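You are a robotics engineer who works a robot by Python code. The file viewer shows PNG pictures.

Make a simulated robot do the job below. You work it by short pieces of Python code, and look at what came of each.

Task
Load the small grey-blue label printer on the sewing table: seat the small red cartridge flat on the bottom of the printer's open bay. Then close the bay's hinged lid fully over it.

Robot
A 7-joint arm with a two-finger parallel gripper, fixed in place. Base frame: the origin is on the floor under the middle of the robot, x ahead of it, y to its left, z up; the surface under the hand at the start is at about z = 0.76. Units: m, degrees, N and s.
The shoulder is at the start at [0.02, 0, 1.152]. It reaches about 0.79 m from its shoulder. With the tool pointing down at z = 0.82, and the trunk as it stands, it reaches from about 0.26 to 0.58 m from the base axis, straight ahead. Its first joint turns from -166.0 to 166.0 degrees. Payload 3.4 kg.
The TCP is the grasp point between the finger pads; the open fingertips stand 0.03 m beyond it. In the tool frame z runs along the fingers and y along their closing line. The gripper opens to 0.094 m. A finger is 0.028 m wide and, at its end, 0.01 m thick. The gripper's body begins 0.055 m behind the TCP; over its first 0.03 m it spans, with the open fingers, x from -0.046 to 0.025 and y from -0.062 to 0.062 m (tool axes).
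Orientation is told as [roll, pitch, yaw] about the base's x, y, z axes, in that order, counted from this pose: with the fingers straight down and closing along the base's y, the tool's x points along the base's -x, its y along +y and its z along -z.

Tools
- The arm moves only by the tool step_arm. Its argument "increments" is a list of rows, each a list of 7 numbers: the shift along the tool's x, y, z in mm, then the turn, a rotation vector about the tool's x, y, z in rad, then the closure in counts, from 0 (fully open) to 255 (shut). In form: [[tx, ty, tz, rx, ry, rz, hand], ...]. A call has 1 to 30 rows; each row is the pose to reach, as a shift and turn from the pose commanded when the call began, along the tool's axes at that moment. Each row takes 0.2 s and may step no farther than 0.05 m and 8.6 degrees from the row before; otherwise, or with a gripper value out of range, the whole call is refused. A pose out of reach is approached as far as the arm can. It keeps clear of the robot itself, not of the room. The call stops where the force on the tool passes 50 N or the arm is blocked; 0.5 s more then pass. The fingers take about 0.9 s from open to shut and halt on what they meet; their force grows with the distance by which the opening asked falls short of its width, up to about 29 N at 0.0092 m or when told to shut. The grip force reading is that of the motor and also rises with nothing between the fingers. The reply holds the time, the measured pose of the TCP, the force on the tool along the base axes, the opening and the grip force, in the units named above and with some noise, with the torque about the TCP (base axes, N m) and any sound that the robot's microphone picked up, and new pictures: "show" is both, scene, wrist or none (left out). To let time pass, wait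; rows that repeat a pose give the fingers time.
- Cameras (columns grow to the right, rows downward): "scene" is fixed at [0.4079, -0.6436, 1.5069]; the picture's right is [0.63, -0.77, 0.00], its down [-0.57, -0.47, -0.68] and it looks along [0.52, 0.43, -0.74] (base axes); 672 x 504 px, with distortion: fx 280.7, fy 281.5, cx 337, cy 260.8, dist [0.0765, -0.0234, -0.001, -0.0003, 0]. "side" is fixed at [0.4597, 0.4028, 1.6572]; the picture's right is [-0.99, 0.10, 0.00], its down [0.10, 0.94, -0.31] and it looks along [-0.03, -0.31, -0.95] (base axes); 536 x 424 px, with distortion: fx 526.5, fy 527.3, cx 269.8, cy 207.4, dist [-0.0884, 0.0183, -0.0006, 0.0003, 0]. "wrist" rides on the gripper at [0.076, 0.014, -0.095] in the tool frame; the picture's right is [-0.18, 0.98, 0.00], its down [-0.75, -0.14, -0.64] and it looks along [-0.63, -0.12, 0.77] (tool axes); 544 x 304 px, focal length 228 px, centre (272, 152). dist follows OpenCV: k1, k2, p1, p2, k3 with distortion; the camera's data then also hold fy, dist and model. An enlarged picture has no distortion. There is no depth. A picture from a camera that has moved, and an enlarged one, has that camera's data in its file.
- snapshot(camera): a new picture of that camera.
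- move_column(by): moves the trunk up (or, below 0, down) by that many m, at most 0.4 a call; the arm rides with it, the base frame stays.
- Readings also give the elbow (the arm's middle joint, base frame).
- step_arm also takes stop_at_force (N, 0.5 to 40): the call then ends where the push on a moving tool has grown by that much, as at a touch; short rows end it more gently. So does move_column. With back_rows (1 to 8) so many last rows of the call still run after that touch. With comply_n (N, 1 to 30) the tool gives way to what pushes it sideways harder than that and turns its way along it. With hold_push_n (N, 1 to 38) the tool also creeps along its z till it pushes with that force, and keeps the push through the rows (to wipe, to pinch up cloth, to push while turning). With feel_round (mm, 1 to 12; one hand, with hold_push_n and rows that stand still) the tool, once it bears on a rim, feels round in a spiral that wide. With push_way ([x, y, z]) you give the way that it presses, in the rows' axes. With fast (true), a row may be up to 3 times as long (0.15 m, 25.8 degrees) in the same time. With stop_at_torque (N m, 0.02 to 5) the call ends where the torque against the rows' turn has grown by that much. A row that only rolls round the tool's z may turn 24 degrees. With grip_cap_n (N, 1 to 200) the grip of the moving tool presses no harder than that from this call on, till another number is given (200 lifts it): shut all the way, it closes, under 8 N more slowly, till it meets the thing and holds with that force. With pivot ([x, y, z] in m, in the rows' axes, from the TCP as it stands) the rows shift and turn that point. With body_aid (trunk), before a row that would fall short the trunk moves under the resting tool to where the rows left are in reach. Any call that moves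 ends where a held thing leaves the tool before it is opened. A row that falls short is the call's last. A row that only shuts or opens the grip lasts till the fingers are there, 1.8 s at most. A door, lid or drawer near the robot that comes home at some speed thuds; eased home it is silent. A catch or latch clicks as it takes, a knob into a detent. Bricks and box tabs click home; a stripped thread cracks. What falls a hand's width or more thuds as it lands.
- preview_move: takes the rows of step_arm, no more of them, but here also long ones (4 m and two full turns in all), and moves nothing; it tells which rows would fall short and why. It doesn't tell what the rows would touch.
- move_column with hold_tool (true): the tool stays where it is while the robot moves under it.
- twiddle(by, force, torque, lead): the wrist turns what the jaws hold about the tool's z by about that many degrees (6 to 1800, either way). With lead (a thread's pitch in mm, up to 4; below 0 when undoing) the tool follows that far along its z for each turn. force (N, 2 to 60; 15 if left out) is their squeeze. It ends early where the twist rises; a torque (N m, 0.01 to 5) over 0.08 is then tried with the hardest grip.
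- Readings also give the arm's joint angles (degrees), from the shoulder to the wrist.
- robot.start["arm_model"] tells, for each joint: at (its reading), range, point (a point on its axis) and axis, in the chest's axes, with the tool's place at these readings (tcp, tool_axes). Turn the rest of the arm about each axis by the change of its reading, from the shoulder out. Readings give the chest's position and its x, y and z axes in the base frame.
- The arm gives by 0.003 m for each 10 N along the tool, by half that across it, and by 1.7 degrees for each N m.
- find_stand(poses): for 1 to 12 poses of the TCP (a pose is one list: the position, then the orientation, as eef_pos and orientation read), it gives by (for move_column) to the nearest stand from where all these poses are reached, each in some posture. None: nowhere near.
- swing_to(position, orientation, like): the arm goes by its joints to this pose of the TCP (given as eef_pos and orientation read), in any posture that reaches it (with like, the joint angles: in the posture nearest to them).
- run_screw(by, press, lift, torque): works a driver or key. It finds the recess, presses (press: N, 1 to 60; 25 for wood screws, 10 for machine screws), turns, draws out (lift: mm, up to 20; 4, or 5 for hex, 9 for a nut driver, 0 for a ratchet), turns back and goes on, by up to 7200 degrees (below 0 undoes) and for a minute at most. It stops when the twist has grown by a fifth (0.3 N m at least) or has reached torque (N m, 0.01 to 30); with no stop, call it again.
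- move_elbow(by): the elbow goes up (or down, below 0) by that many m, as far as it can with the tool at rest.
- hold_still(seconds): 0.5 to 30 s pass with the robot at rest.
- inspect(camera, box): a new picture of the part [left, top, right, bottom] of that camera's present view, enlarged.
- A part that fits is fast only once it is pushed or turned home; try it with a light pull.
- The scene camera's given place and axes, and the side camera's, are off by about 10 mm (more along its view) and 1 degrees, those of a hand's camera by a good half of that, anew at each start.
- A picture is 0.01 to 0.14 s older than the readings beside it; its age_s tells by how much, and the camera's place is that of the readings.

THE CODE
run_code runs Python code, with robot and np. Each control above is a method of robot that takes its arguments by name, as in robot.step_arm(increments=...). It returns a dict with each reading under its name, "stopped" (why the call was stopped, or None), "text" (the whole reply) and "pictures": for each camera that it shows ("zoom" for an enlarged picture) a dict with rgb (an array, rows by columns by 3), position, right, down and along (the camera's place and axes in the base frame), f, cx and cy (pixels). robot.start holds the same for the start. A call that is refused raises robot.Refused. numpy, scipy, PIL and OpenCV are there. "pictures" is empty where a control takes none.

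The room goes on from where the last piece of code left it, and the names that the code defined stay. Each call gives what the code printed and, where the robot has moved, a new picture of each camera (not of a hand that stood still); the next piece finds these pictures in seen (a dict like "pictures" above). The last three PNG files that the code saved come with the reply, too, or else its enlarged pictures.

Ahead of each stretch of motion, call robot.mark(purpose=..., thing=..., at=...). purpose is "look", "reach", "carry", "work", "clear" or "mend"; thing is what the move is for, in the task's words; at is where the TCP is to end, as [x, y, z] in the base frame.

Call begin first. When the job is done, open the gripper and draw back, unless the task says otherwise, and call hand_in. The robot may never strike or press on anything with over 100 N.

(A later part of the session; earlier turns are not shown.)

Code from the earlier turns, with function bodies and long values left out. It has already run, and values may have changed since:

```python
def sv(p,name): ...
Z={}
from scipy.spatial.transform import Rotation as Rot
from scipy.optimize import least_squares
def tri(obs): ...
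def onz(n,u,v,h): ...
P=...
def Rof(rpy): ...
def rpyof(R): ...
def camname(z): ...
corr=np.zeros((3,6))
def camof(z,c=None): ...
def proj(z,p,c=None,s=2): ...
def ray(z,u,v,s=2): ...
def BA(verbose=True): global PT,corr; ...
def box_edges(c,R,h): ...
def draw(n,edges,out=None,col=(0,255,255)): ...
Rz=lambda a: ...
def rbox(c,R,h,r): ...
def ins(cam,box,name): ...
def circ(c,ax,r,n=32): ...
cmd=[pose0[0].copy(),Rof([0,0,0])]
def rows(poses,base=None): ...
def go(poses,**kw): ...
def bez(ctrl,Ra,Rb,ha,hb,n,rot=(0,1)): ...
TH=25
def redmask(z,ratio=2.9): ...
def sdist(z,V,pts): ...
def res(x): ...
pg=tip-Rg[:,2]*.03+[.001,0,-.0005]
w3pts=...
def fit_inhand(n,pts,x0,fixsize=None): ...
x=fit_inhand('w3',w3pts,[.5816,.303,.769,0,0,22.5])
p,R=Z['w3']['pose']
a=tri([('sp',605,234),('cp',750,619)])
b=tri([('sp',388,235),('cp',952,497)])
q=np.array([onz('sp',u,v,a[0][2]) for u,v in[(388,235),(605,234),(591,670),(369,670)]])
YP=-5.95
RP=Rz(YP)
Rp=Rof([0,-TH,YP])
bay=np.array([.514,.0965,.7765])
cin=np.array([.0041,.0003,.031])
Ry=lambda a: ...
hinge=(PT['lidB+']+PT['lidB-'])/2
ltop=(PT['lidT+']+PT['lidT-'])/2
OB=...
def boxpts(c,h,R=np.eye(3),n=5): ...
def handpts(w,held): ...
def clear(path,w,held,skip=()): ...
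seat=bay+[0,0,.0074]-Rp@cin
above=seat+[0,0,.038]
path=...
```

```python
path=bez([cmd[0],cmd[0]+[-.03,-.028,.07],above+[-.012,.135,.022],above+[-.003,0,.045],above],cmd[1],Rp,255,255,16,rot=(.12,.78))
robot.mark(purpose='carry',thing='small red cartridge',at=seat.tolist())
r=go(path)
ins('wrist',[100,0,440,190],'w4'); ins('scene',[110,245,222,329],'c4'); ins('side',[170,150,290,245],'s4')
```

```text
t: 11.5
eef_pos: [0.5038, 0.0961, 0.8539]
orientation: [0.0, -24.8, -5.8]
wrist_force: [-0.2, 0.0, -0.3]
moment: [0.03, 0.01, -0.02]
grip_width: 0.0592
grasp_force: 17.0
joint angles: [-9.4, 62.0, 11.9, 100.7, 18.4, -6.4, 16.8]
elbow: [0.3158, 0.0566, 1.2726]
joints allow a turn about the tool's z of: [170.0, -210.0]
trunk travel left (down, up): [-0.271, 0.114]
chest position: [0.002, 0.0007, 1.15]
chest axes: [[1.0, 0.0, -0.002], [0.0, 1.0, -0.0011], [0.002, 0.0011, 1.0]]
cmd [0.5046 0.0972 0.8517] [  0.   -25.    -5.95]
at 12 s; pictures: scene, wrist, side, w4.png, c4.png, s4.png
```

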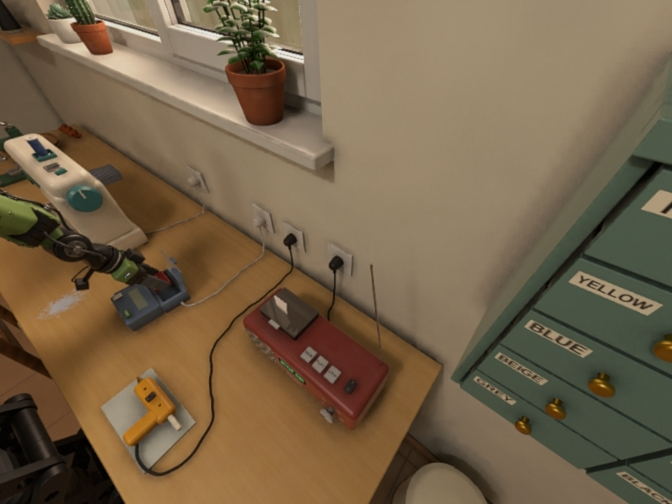

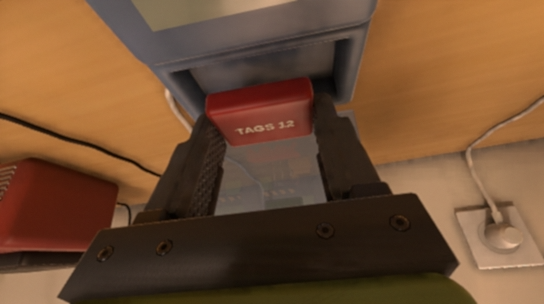

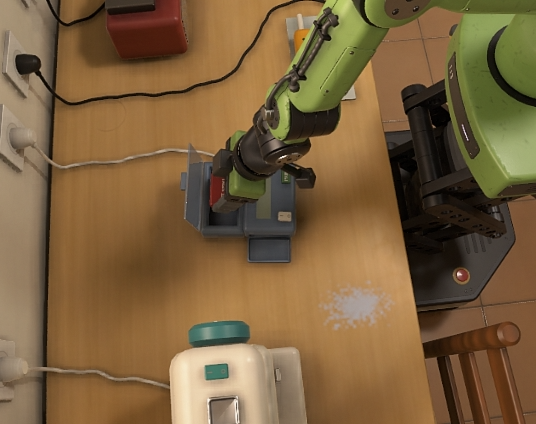

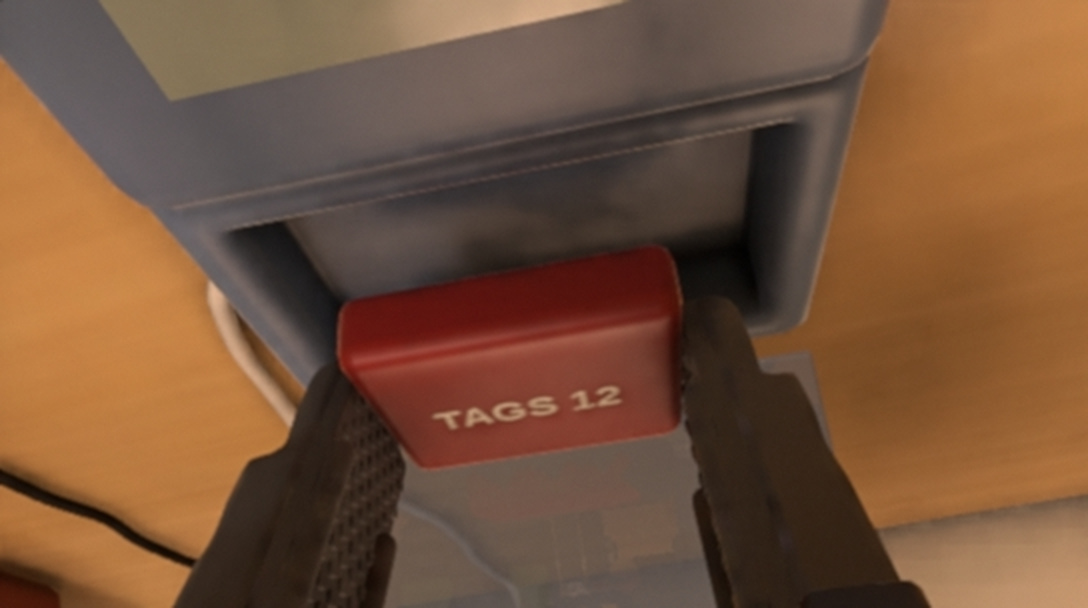

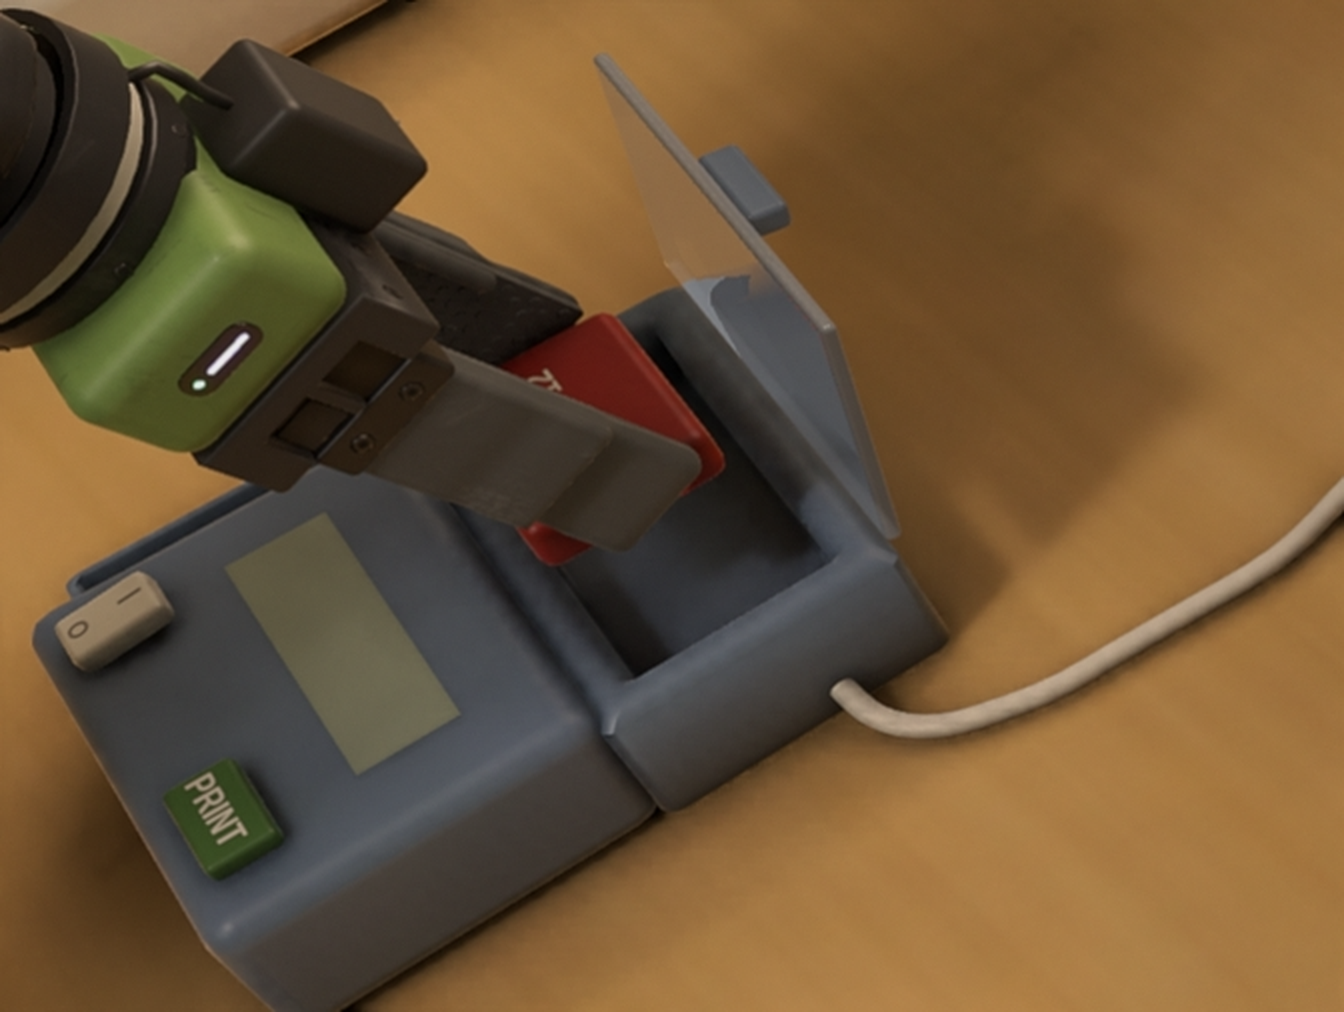

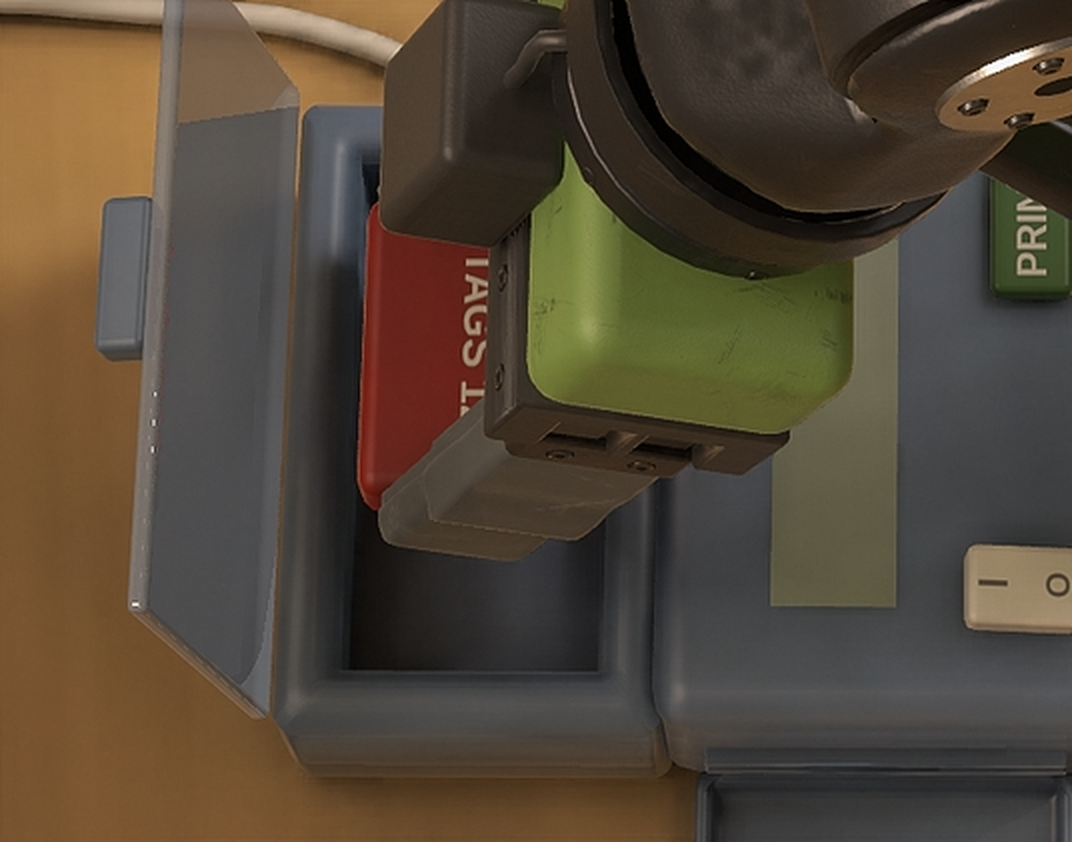

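```python
P['A'].append(('w4',170,101))
P['S4']=[('w4',541,406),('s4',474,352)]
BA(False); print({k:PT[k] for k in('A','C','S4','mat1','lidT+','lidT-','lidB+','lidB-')})
C4={'c4':np.array([(510,362),(550,338),(595,314),(620,322),(670,386),(718,450),(720,472),(695,488),(585,550),(565,562),(540,557),(520,530)],float),
's4':np.array([(367,225),(363,350),(358,470),(378,509)],float),
'w4':np.array([(365,296),(500,273),(645,246),(672,262),(679,290),(681,410),(668,432),(550,450),(435,468),(410,458),(380,418),(342,367),(338,345),(340,320)],float)}
def res(x):
    r=[]
    for i,(n,pts) in enumerate(C4.items()):
        V=rbox(x[:3],Rot.from_euler('xyz',x[3:6],degrees=True).as_matrix(),x[6:9],.0026); z=Z[n]
        k=np.linalg.norm(x[:3]-z['position'])/(2*z['f'])*1000
        r+=list(sdist(z,V,pts+(x[9:11]/k if n=='w4' else 0))*k)
    return np.r_[r,x[9:]*.2,(x[6:9]-[.0223,.0298,.0074])/.0004*.2]
s=least_squares(res,[.514,.096,.823,0,0,-6,.0223,.0298,.0074,0,0],x_scale=[.001]*3+[1]*3+[.001]*3+[1,1]); print(s.x,np.std(s.fun)); c4=s.x
a=tri([('sp',605,234),('cp',750,619)]);b=tri([('sp',388,235),('cp',952,497)]);print(a,b)
q=np.array([onz('sp',u,v,a[0][2]) for u,v in[(388,235),(605,234),(591,670),(369,670)]]);print(q.mean(0))
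fl=tri([('cp',796,313),('wp',597,385),('w4',745,248)]);print('floor',fl)
print('cartridge - bay, printer axes',(c4[:3]-q.mean(0))@RP)
bc=np.r_[q.mean(0)[:2],fl[0][2]+.0105]
E=box_edges(bc,RP,np.array([.025,.0525,.0105]))+box_edges(np.r_[c4[:2],bc[2]+.0105],Rz(c4[5]),c4[6:9]*[1,1,0])+box_edges(c4[:3],Rz(c4[5]),c4[6:9])
for n in C4: draw(n,E)
```

```text
{'A': array([0.4517, 0.0598, 0.8059]), 'C': array([0.4369, 0.1466, 0.8057]), 'S4': array([0.5117, 0.0969, 0.8321]), 'mat1': array([ 0.3634, -0.0877,  0.765 ]), 'lidT+': array([0.5713, 0.1537, 0.874 ]), 'lidT-': array([0.5578, 0.0271, 0.8742]), 'lidB+': array([0.5577, 0.156 , 0.8046]), 'lidB-': array([0.5452, 0.0285, 0.8045])}
[ 0.5106  0.0952  0.8261  0.1506  0.1931 -5.8781  0.0221  0.0294  0.0073
  0.7124  1.4634] 0.13996079347529472
(array([0.4836, 0.0468, 0.7962]), [np.float64(0.4), np.float64(0.4)]) (array([0.5339, 0.0419, 0.796 ]), [np.float64(0.7), np.float64(0.7)])
[0.5137 0.0964 0.7962]
floor (array([0.5435, 0.146 , 0.7795]), [np.float64(0.9), np.float64(1.5), np.float64(1.1)])
cartridge - bay, printer axes [-0.0029 -0.0015  0.0299]
at 12 s; pictures: c4_o.png, s4_o.png, w4_o.png
```

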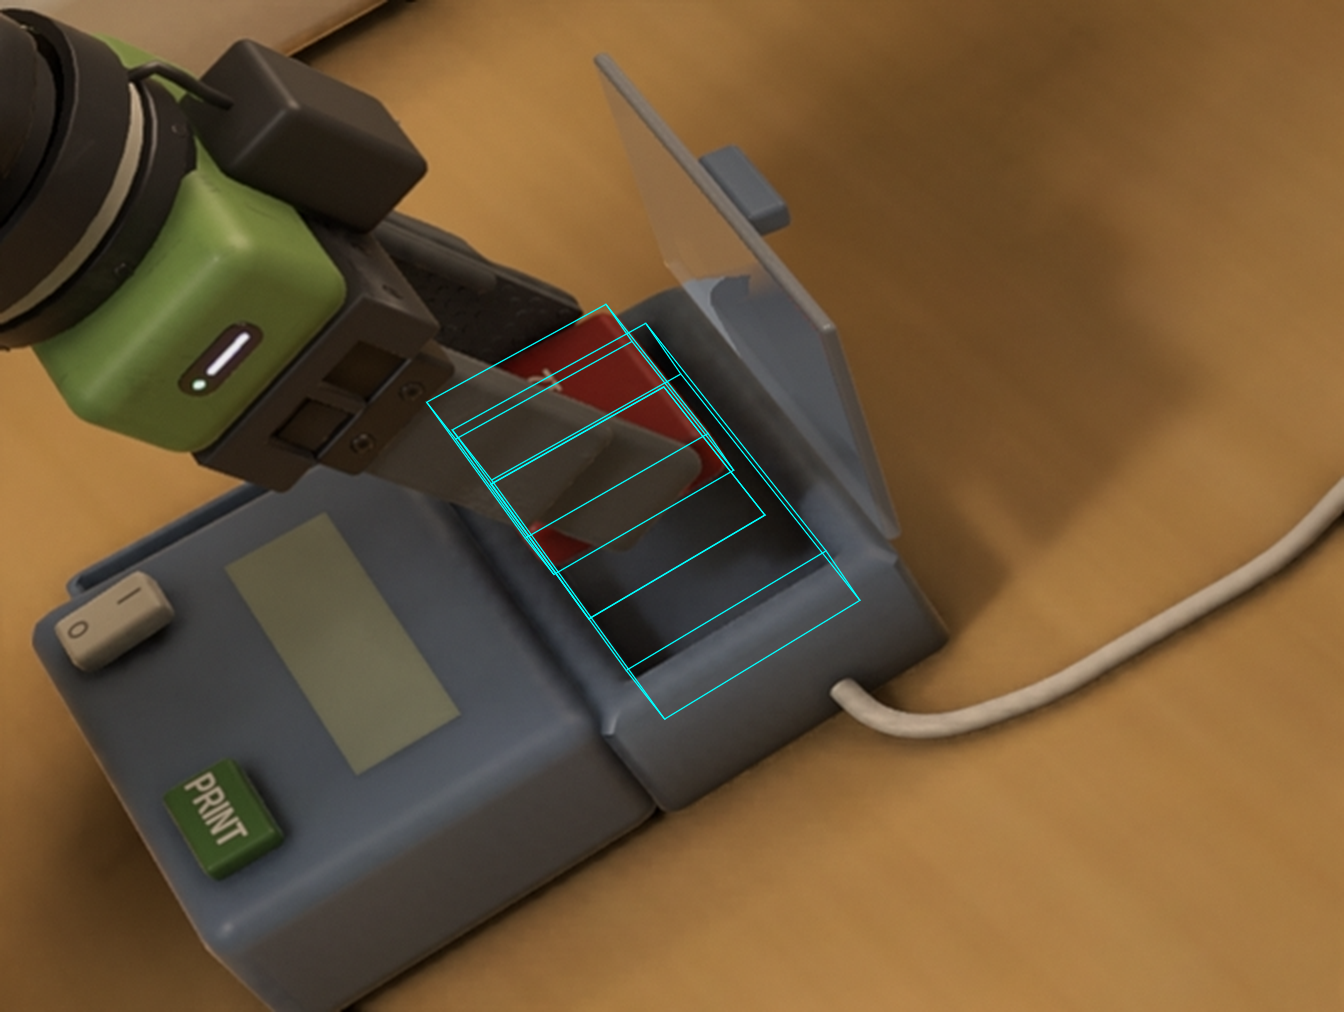

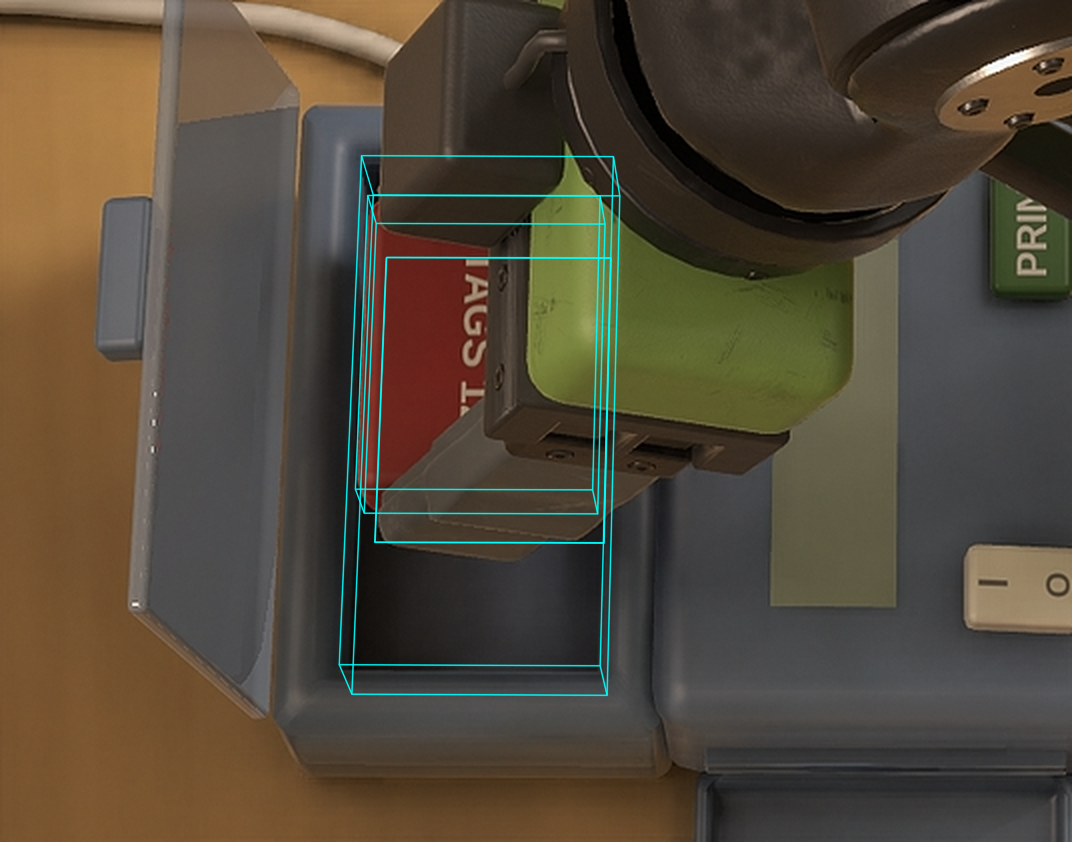

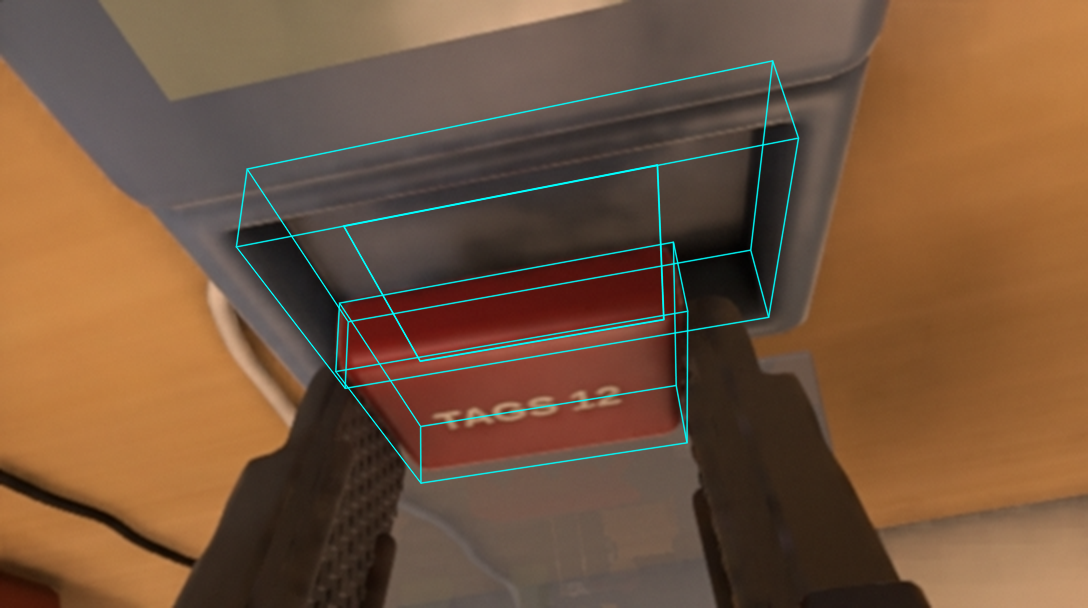

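```python
p0=cmd[0].copy(); off=RP@[.0027,.0013,0]
dz=[4,9,14,19,24,29,33,36,38.5,40.3,41.8,43.1,44.3,45.5,46.5]
path=[(p0+off*min(1,d/9)-[0,0,d/1000],Rp,255) for d in dz]
robot.mark(purpose='carry',thing='small red cartridge',at=(p0+off-[0,0,.042]).tolist())
r=go(path,stop_at_force=4)
ins('wrist',[100,0,440,190],'w5'); ins('scene',[110,245,222,329],'c5'); ins('side',[170,150,290,245],'s5')
```

```text
t: 14.3
eef_pos: [0.5075, 0.0986, 0.8145]
orientation: [0.0, -25.0, -5.8]
wrist_force: [0.8, -0.2, 1.3]
moment: [0.02, -0.09, -0.02]
grip_width: 0.0592
grasp_force: 17.8
joint angles: [-10.2, 68.7, 11.2, 95.8, 18.1, -8.4, 16.7]
elbow: [0.3257, 0.0612, 1.2398]
joints allow a turn about the tool's z of: [190.0, -250.0]
trunk travel left (down, up): [-0.271, 0.115]
chest position: [0.0018, 0.0007, 1.15]
chest axes: [[1.0, 0.0, -0.0018], [0.0, 1.0, -0.0011], [0.0018, 0.0011, 1.0]]
stopped in row 12: the force on the tool changed by as much as was asked; the commanded pose now lies on the row's line, as far along as the tool got
cmd [0.5075 0.0986 0.8145] [  0.  -25.   -5.8]
at 14 s; pictures: scene, wrist, side, w5.png, c5.png, s5.png
```

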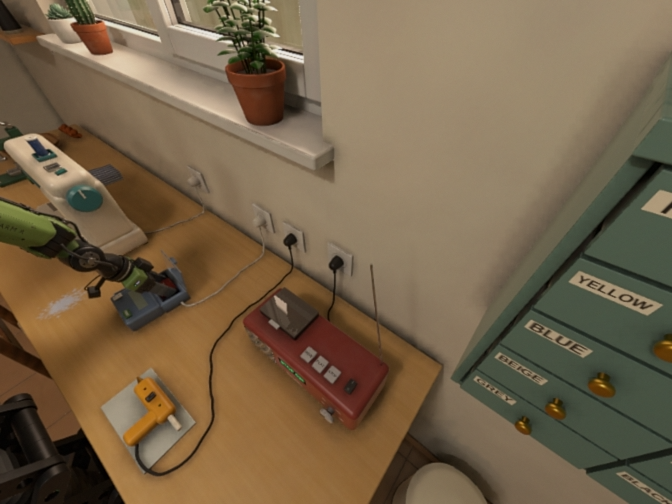

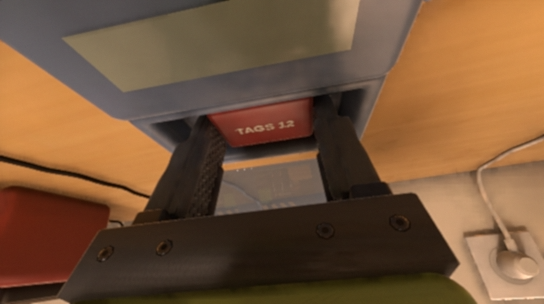

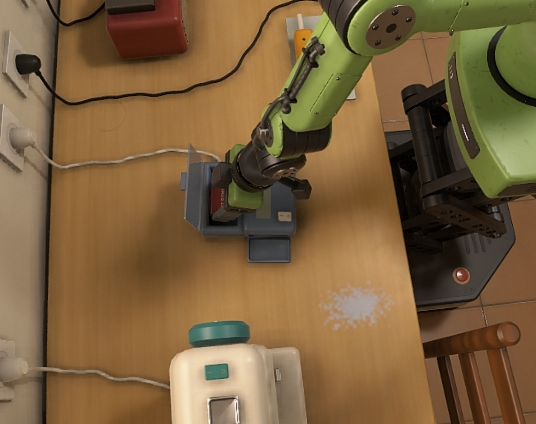

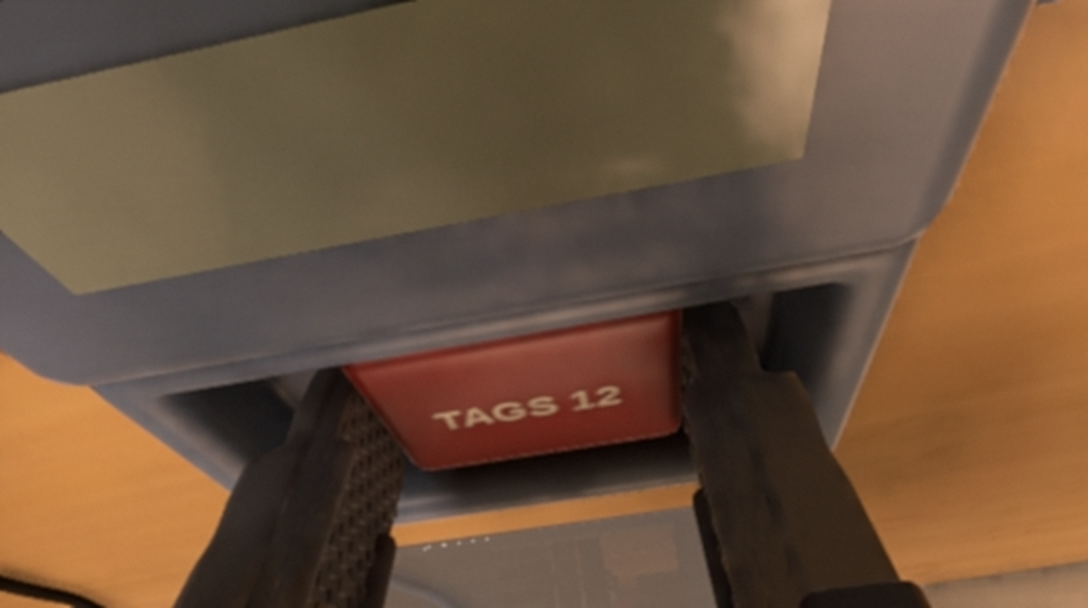

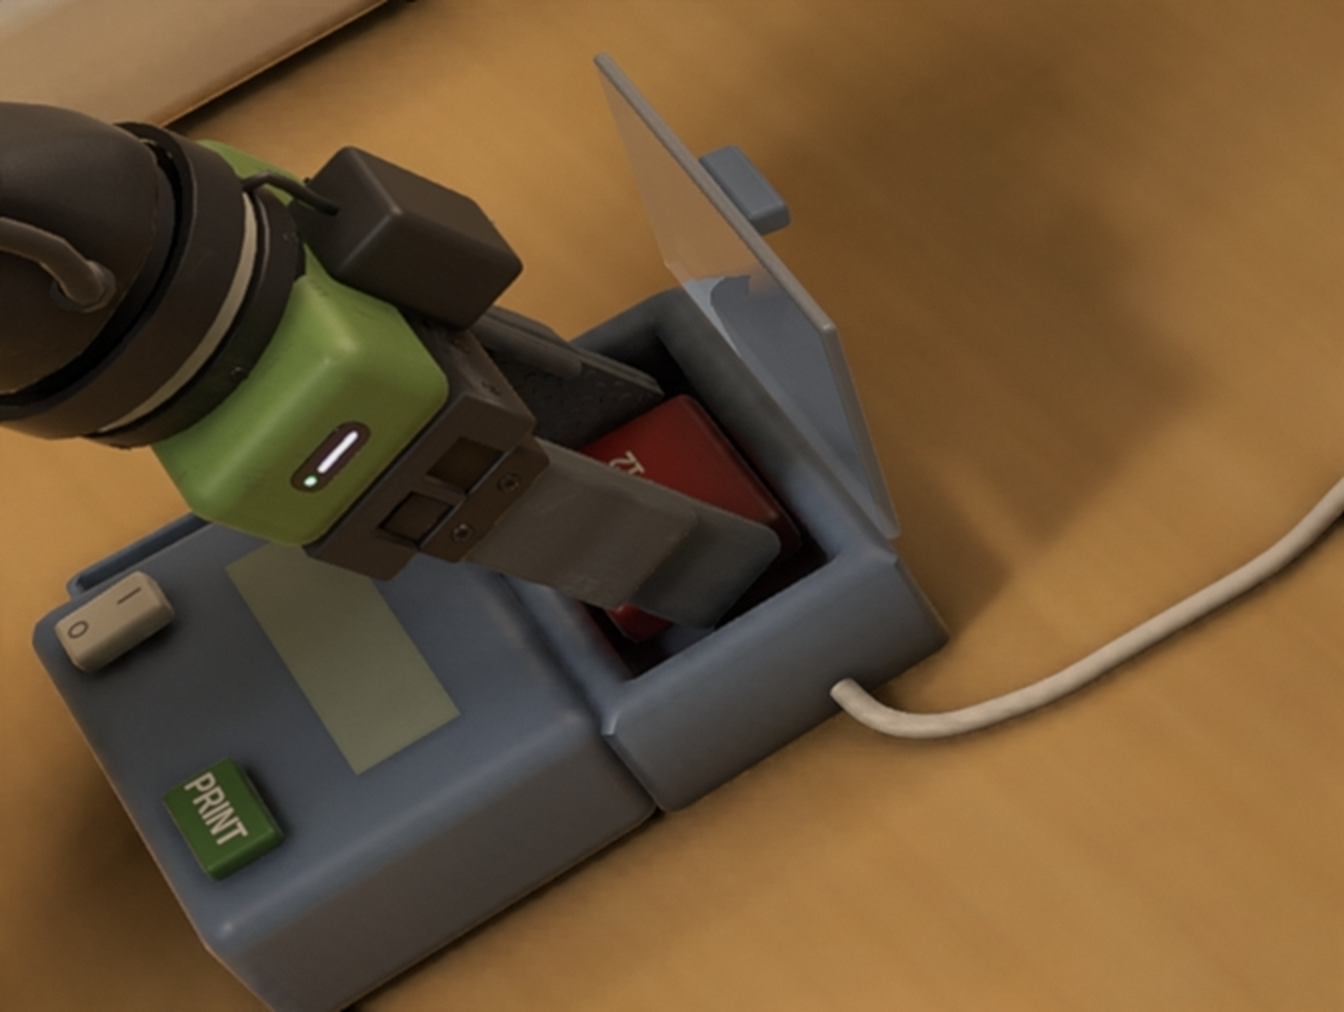

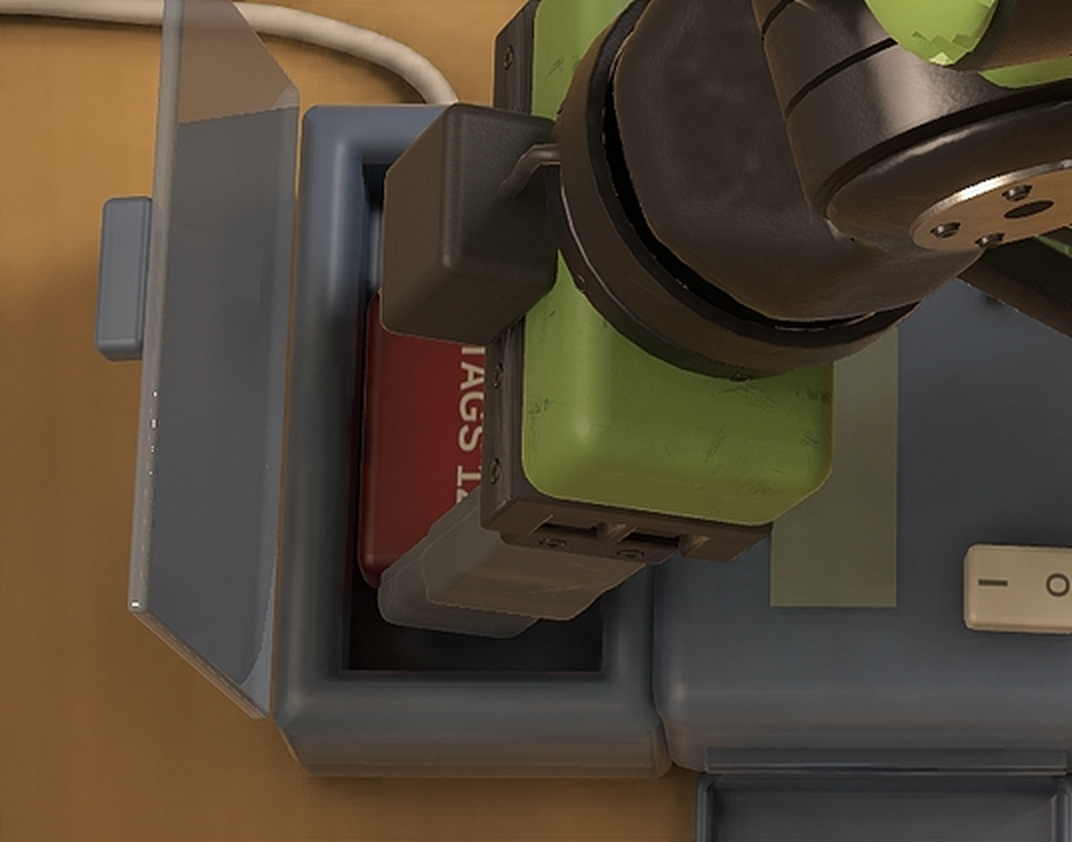

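```python
# the commanded pose lies on the row's line
cmd[0]=np.r_[(p0+off)[:2],.8130]; cmd[1]=Rp.copy()
robot.mark(purpose='clear',thing='small red cartridge',at=cmd[0].tolist())
r=go([(cmd[0],cmd[1],73)])
hinge=(PT['lidB+']+PT['lidB-'])/2; ltop=(PT['lidT+']+PT['lidT-'])/2; print(hinge,(ltop-hinge)@RP)
Rl=Rof([0,-12,YP]); Nt=np.array([.014,0,.03])
def atN(u,h,R=Rl): return hinge+RP@[u,0,h]-R@Nt
behind=atN(.026,.056)
path=bez([cmd[0],cmd[0]+[-.003,0,.07],atN(-.062,.10),atN(.022,.118),behind],cmd[1],Rl,73,73,16,rot=(.2,.9))
clear(path,.067,False,skip=('wheel','machine')); print(robot.preview_move(increments=rows(path))['text'])
ins('scene',[110,245,222,329],'c6')
```

```text
t: 15.1
eef_pos: [0.5073, 0.0992, 0.8139]
orientation: [-0.2, -24.9, -5.8]
wrist_force: [-0.4, -0.1, -0.4]
mean force: [0.33, 0.19, 0.51]
moment: [-0.03, 0.0, -0.01]
grip_width: 0.0669
grasp_force: 0.1
joint angles: [-10.2, 68.7, 11.1, 96.0, 18.1, -8.5, 16.8]
elbow: [0.3252, 0.0621, 1.2317]
joints allow a turn about the tool's z of: [190.0, -250.0]
trunk travel left (down, up): [-0.271, 0.115]
chest position: [0.0019, 0.0007, 1.15]
chest axes: [[1.0, 0.0, -0.0019], [0.0, 1.0, -0.0011], [0.0019, 0.0011, 1.0]]
cmd [0.5075 0.0982 0.813 ] [ -0.   -25.    -5.95]
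[0.5514 0.0923 0.8045] [ 0.0132 -0.0005  0.0696]
[0.5073 0.0982 0.8171] [ -0. -25.  -6.] {'lid': 19, 'printer': 0, 'buttons': 36}
[0.5069 0.0982 0.8244] [ -0. -25.  -6.] {'lid': 18, 'printer': 0, 'buttons': 43}
[0.5065 0.0982 0.8344] [ -0. -25.  -6.] {'lid': 19, 'printer': 0, 'buttons': 53}
[0.5062 0.0981 0.8466] [ -0. -25.  -6.] {'lid': 22, 'printer': 7, 'buttons': 64}
[0.5064 0.098  0.8607] [ -0. -24.  -6.] {'lid': 25, 'printer': 21, 'buttons': 80}
[0.5078 0.0977 0.876 ] [  0. -23.  -6.] {'lid': 26, 'printer': 36, 'buttons': 90}
[0.5113 0.0971 0.8919] [  0. -21.  -6.] {'lid': 26, 'printer': 52, 'buttons': 99}
[0.518  0.0962 0.9072] [  0. -19.  -6.] {'lid': 23, 'printer': 68, 'buttons': 111}
[0.5288 0.0949 0.9199] [  0. -18.  -6.] {'lid': 24, 'printer': 81, 'buttons': 127}
[0.5431 0.0933 0.9273] [  0. -16.  -6.] {'lid': 26, 'printer': 88, 'buttons': 142}
[0.5582 0.0916 0.928 ] [  0. -15.  -6.] {'lid': 22, 'printer': 89, 'buttons': 155}
[0.5709 0.0903 0.9223] [  0. -13.  -6.] {'lid': 15, 'printer': 85, 'buttons': 162}
[0.5789 0.0894 0.9132] [  0. -12.  -6.] {'lid': 8, 'printer': 78, 'buttons': 161}
[0.5828 0.089  0.904 ] [  0. -12.  -6.] {'lid': 8, 'printer': 70, 'buttons': 154}
[0.5843 0.0888 0.8969] [  0. -12.  -6.] {'lid': 8, 'printer': 64, 'buttons': 147}
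[0.5847 0.0888 0.8928] [  0. -12.  -6.] {'lid': 8, 'printer': 61, 'buttons': 143}
every row is in reach
at 15 s; pictures: scene, wrist, side, c6.png
```

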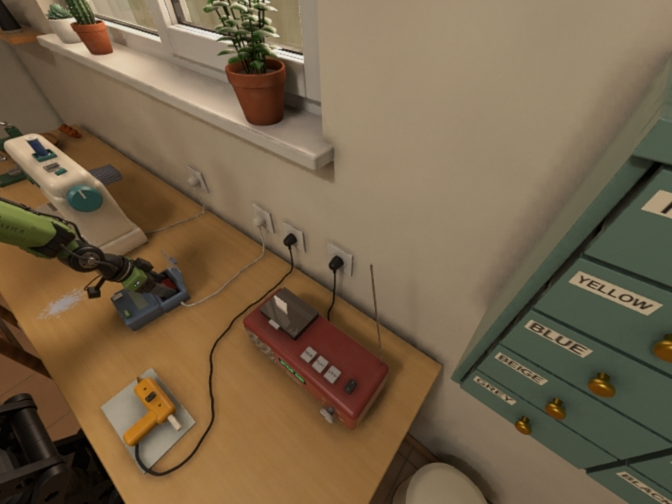

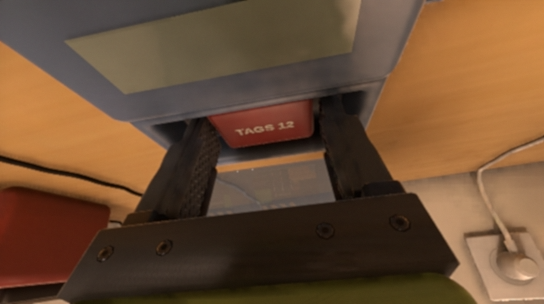

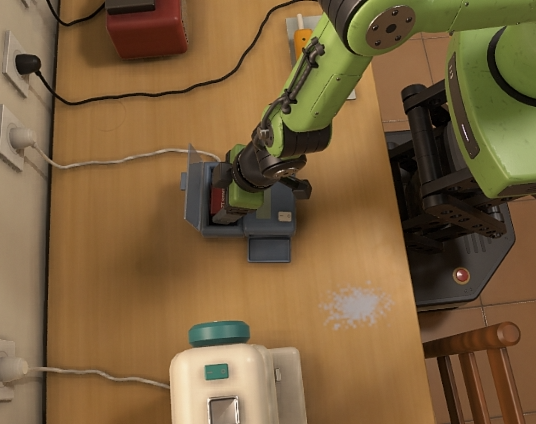

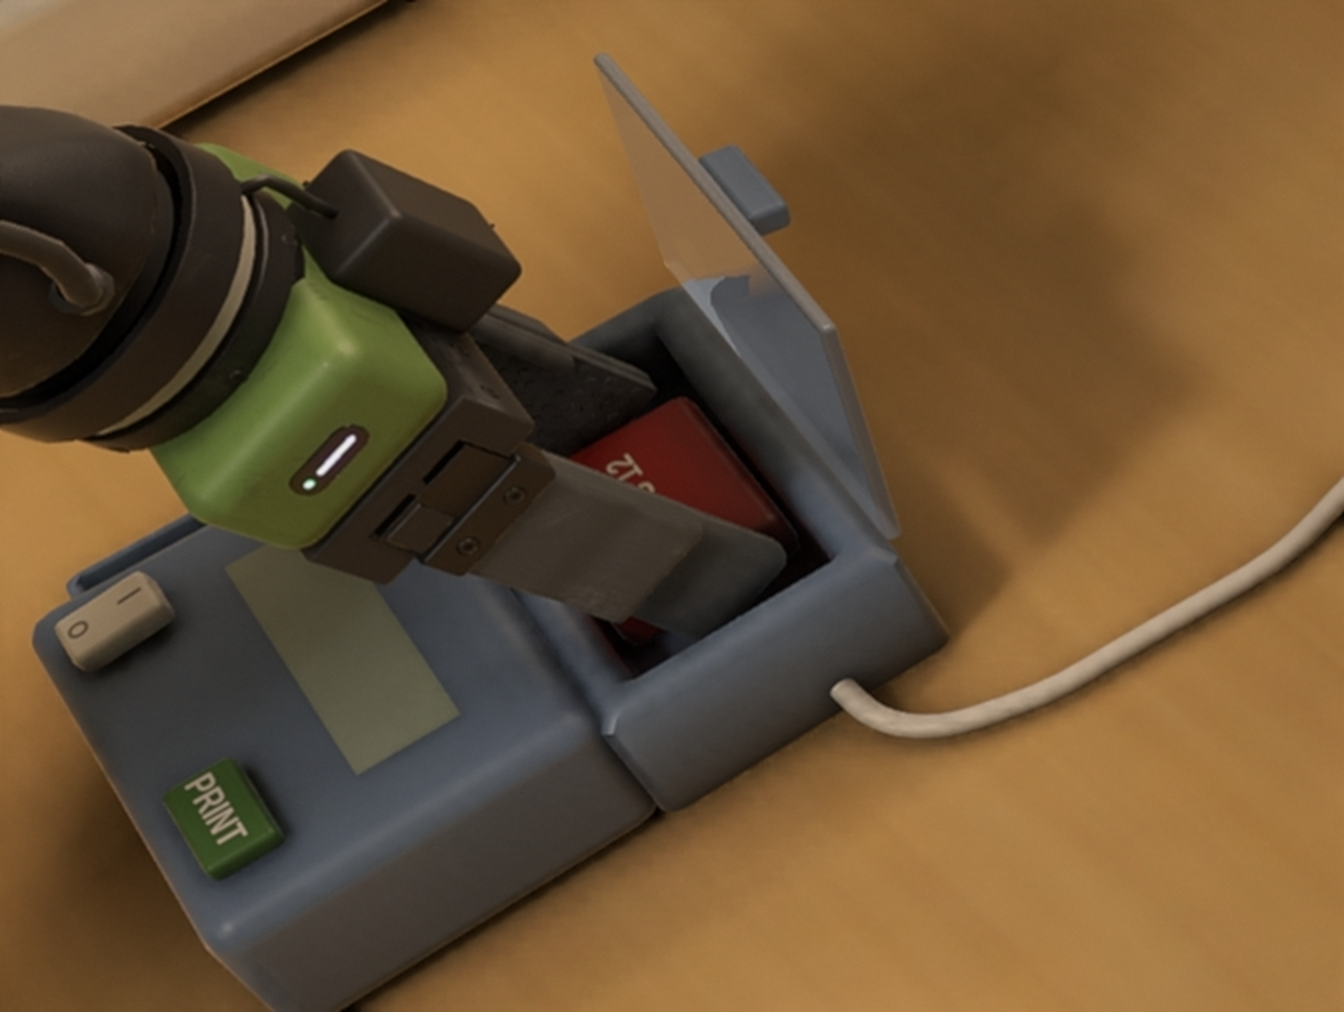

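```python
path=bez([cmd[0],cmd[0]+[-.003,0,.07],atN(-.06,.097),atN(.026,.116),behind],cmd[1],Rl,73,73,15,rot=(.2,.9))
robot.mark(purpose='reach',thing="bay's hinged lid",at=behind.tolist())
r=go(path)
ins('wrist',[100,0,440,190],'w7'); ins('scene',[110,240,222,324],'c7'); ins('side',[160,140,280,235],'s7')
```

```text
t: 18.4
eef_pos: [0.5856, 0.0888, 0.8952]
orientation: [0.0, -11.8, -5.7]
wrist_force: [-0.1, 0.1, -0.5]
moment: [0.02, 0.02, 0.05]
grip_width: 0.0669
grasp_force: 0.1
joint angles: [-7.9, 68.6, 8.8, 61.8, 14.4, 37.1, 6.1]
elbow: [0.3261, 0.0482, 1.2349]
joints allow a turn about the tool's z of: [230.0, -260.0]
trunk travel left (down, up): [-0.271, 0.115]
chest position: [0.0022, 0.0007, 1.15]
chest axes: [[1.0, 0.0, -0.0022], [0.0, 1.0, -0.0012], [0.0022, 0.0012, 1.0]]
cmd [0.5847 0.0888 0.8928] [  0.   -12.    -5.95]
at 18 s; pictures: scene, wrist, side, w7.png, c7.png, s7.png
```

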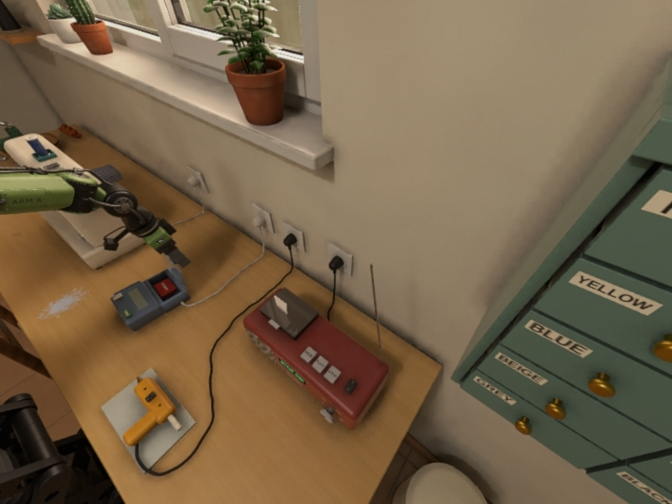

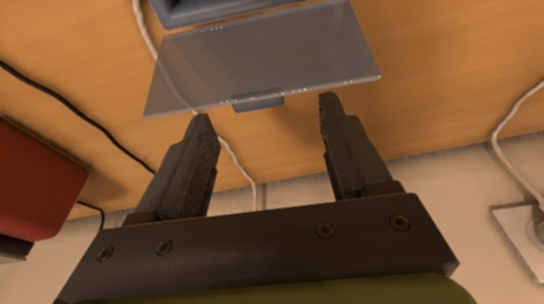

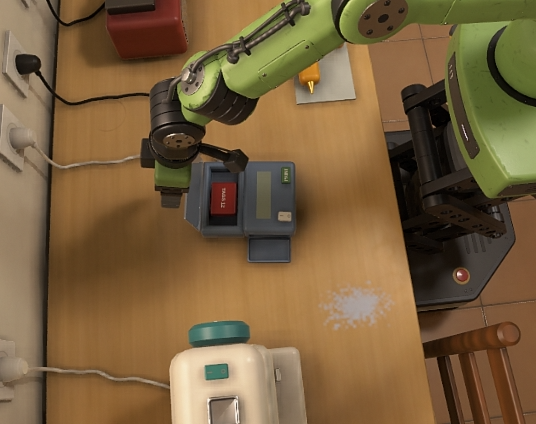

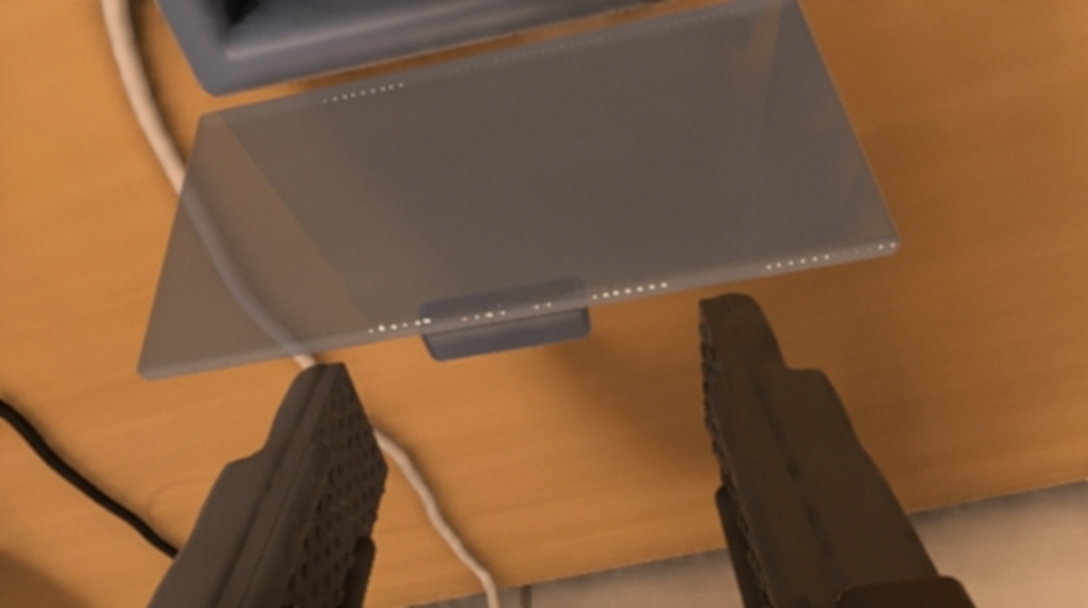

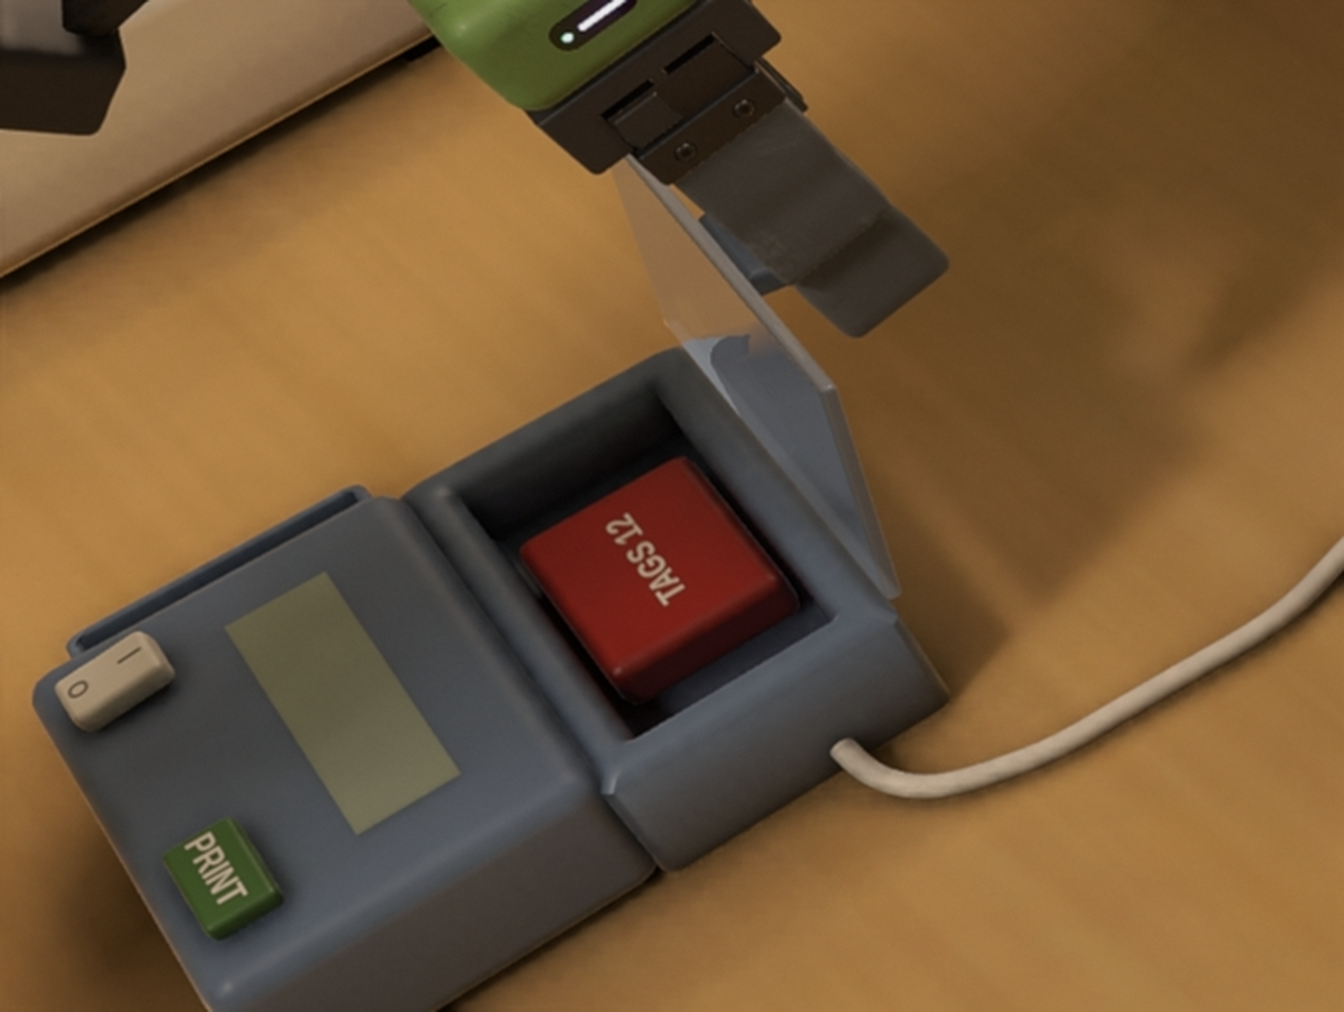

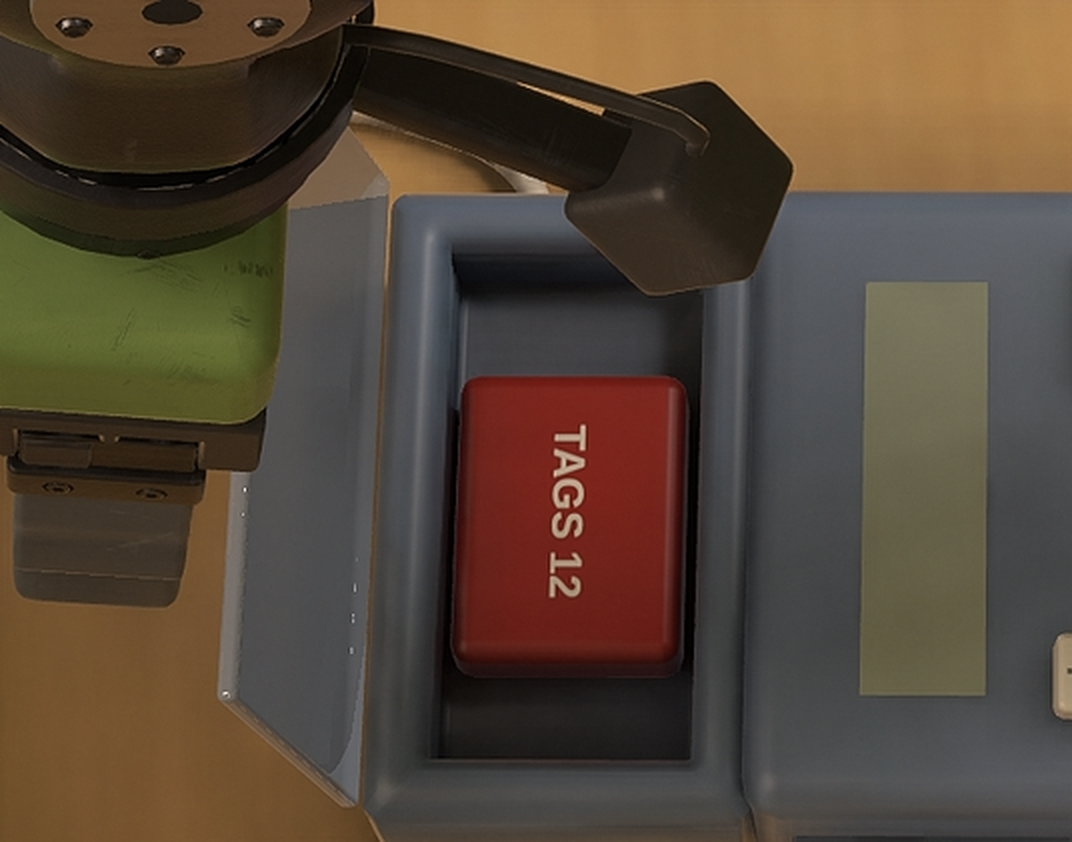

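```python
C4={'c7':np.array([(532,535),(600,497),(672,458),(693,463),(740,524),(795,596),(792,612),(720,656),(648,699),(622,692),(570,622),(523,557)],float),
's7':np.array([(480,376),(570,376),(668,376),(688,400),(686,520),(683,655),(665,676),(570,676),(475,675),(451,645),(455,520),(460,395)],float)}
s=least_squares(res,[.514,.096,.787,0,0,-6,.0223,.0298,.0074,0,0],x_scale=[.001]*3+[1]*3+[.001]*3+[1,1]); print('cartridge',s.x,np.std(s.fun))
assert abs(s.x[3])<3 and abs(s.x[4])<3 and s.x[2]<.789
al=np.linspace(115,10,22)[1:]; rho=np.interp(al,[10,60,100,115],[.059,.057,.057,.0617])
path=[(atN(-q*np.cos(np.radians(a)),q*np.sin(np.radians(a))),Rl,73) for a,q in zip(al,rho)]
path+=[(atN(-.059,h/1000),Rl,73) for h in(6.5,3.8,1.8,.3,-1,-2.3,-3.6,-4.9,-6.2)]
print(robot.preview_move(increments=rows(path))['text'])
robot.mark(purpose='work',thing="bay's hinged lid",at=atN(-.059,.001).tolist())
r=go(path,stop_at_force=8)
ins('wrist',[100,0,440,190],'w8'); ins('scene',[110,245,222,329],'c8'); ins('side',[170,150,290,245],'s8')
```

```text
cartridge [ 0.5143  0.0981  0.7868 -0.6994  0.5159 -5.8905  0.022   0.0294  0.0078
  0.      0.    ] 0.20961987032487034
every row is in reach
t: 25.1
eef_pos: [0.4998, 0.099, 0.8385]
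orientation: [0.0, -11.9, -5.8]
wrist_force: [-0.6, -0.2, 1.7]
moment: [-0.01, 0.0, -0.01]
grip_width: 0.0669
grasp_force: 0.1
joint angles: [-7.8, 65.4, 11.9, 89.5, 14.7, 13.3, 12.5]
elbow: [0.323, 0.0484, 1.2546]
joints allow a turn about the tool's z of: [190.0, -230.0]
trunk travel left (down, up): [-0.271, 0.115]
chest position: [0.0018, 0.0006, 1.15]
chest axes: [[1.0, 0.0, -0.0018], [0.0, 1.0, -0.0011], [0.0018, 0.0011, 1.0]]
heard: thud
stopped in row 30: the force on the tool changed by as much as was asked; the commanded pose now lies on the row's line, as far along as the tool got
cmd [0.4998 0.099  0.8385] [  0.  -11.9  -5.8]
at 25 s; pictures: scene, wrist, side, w8.png, c8.png, s8.png
```

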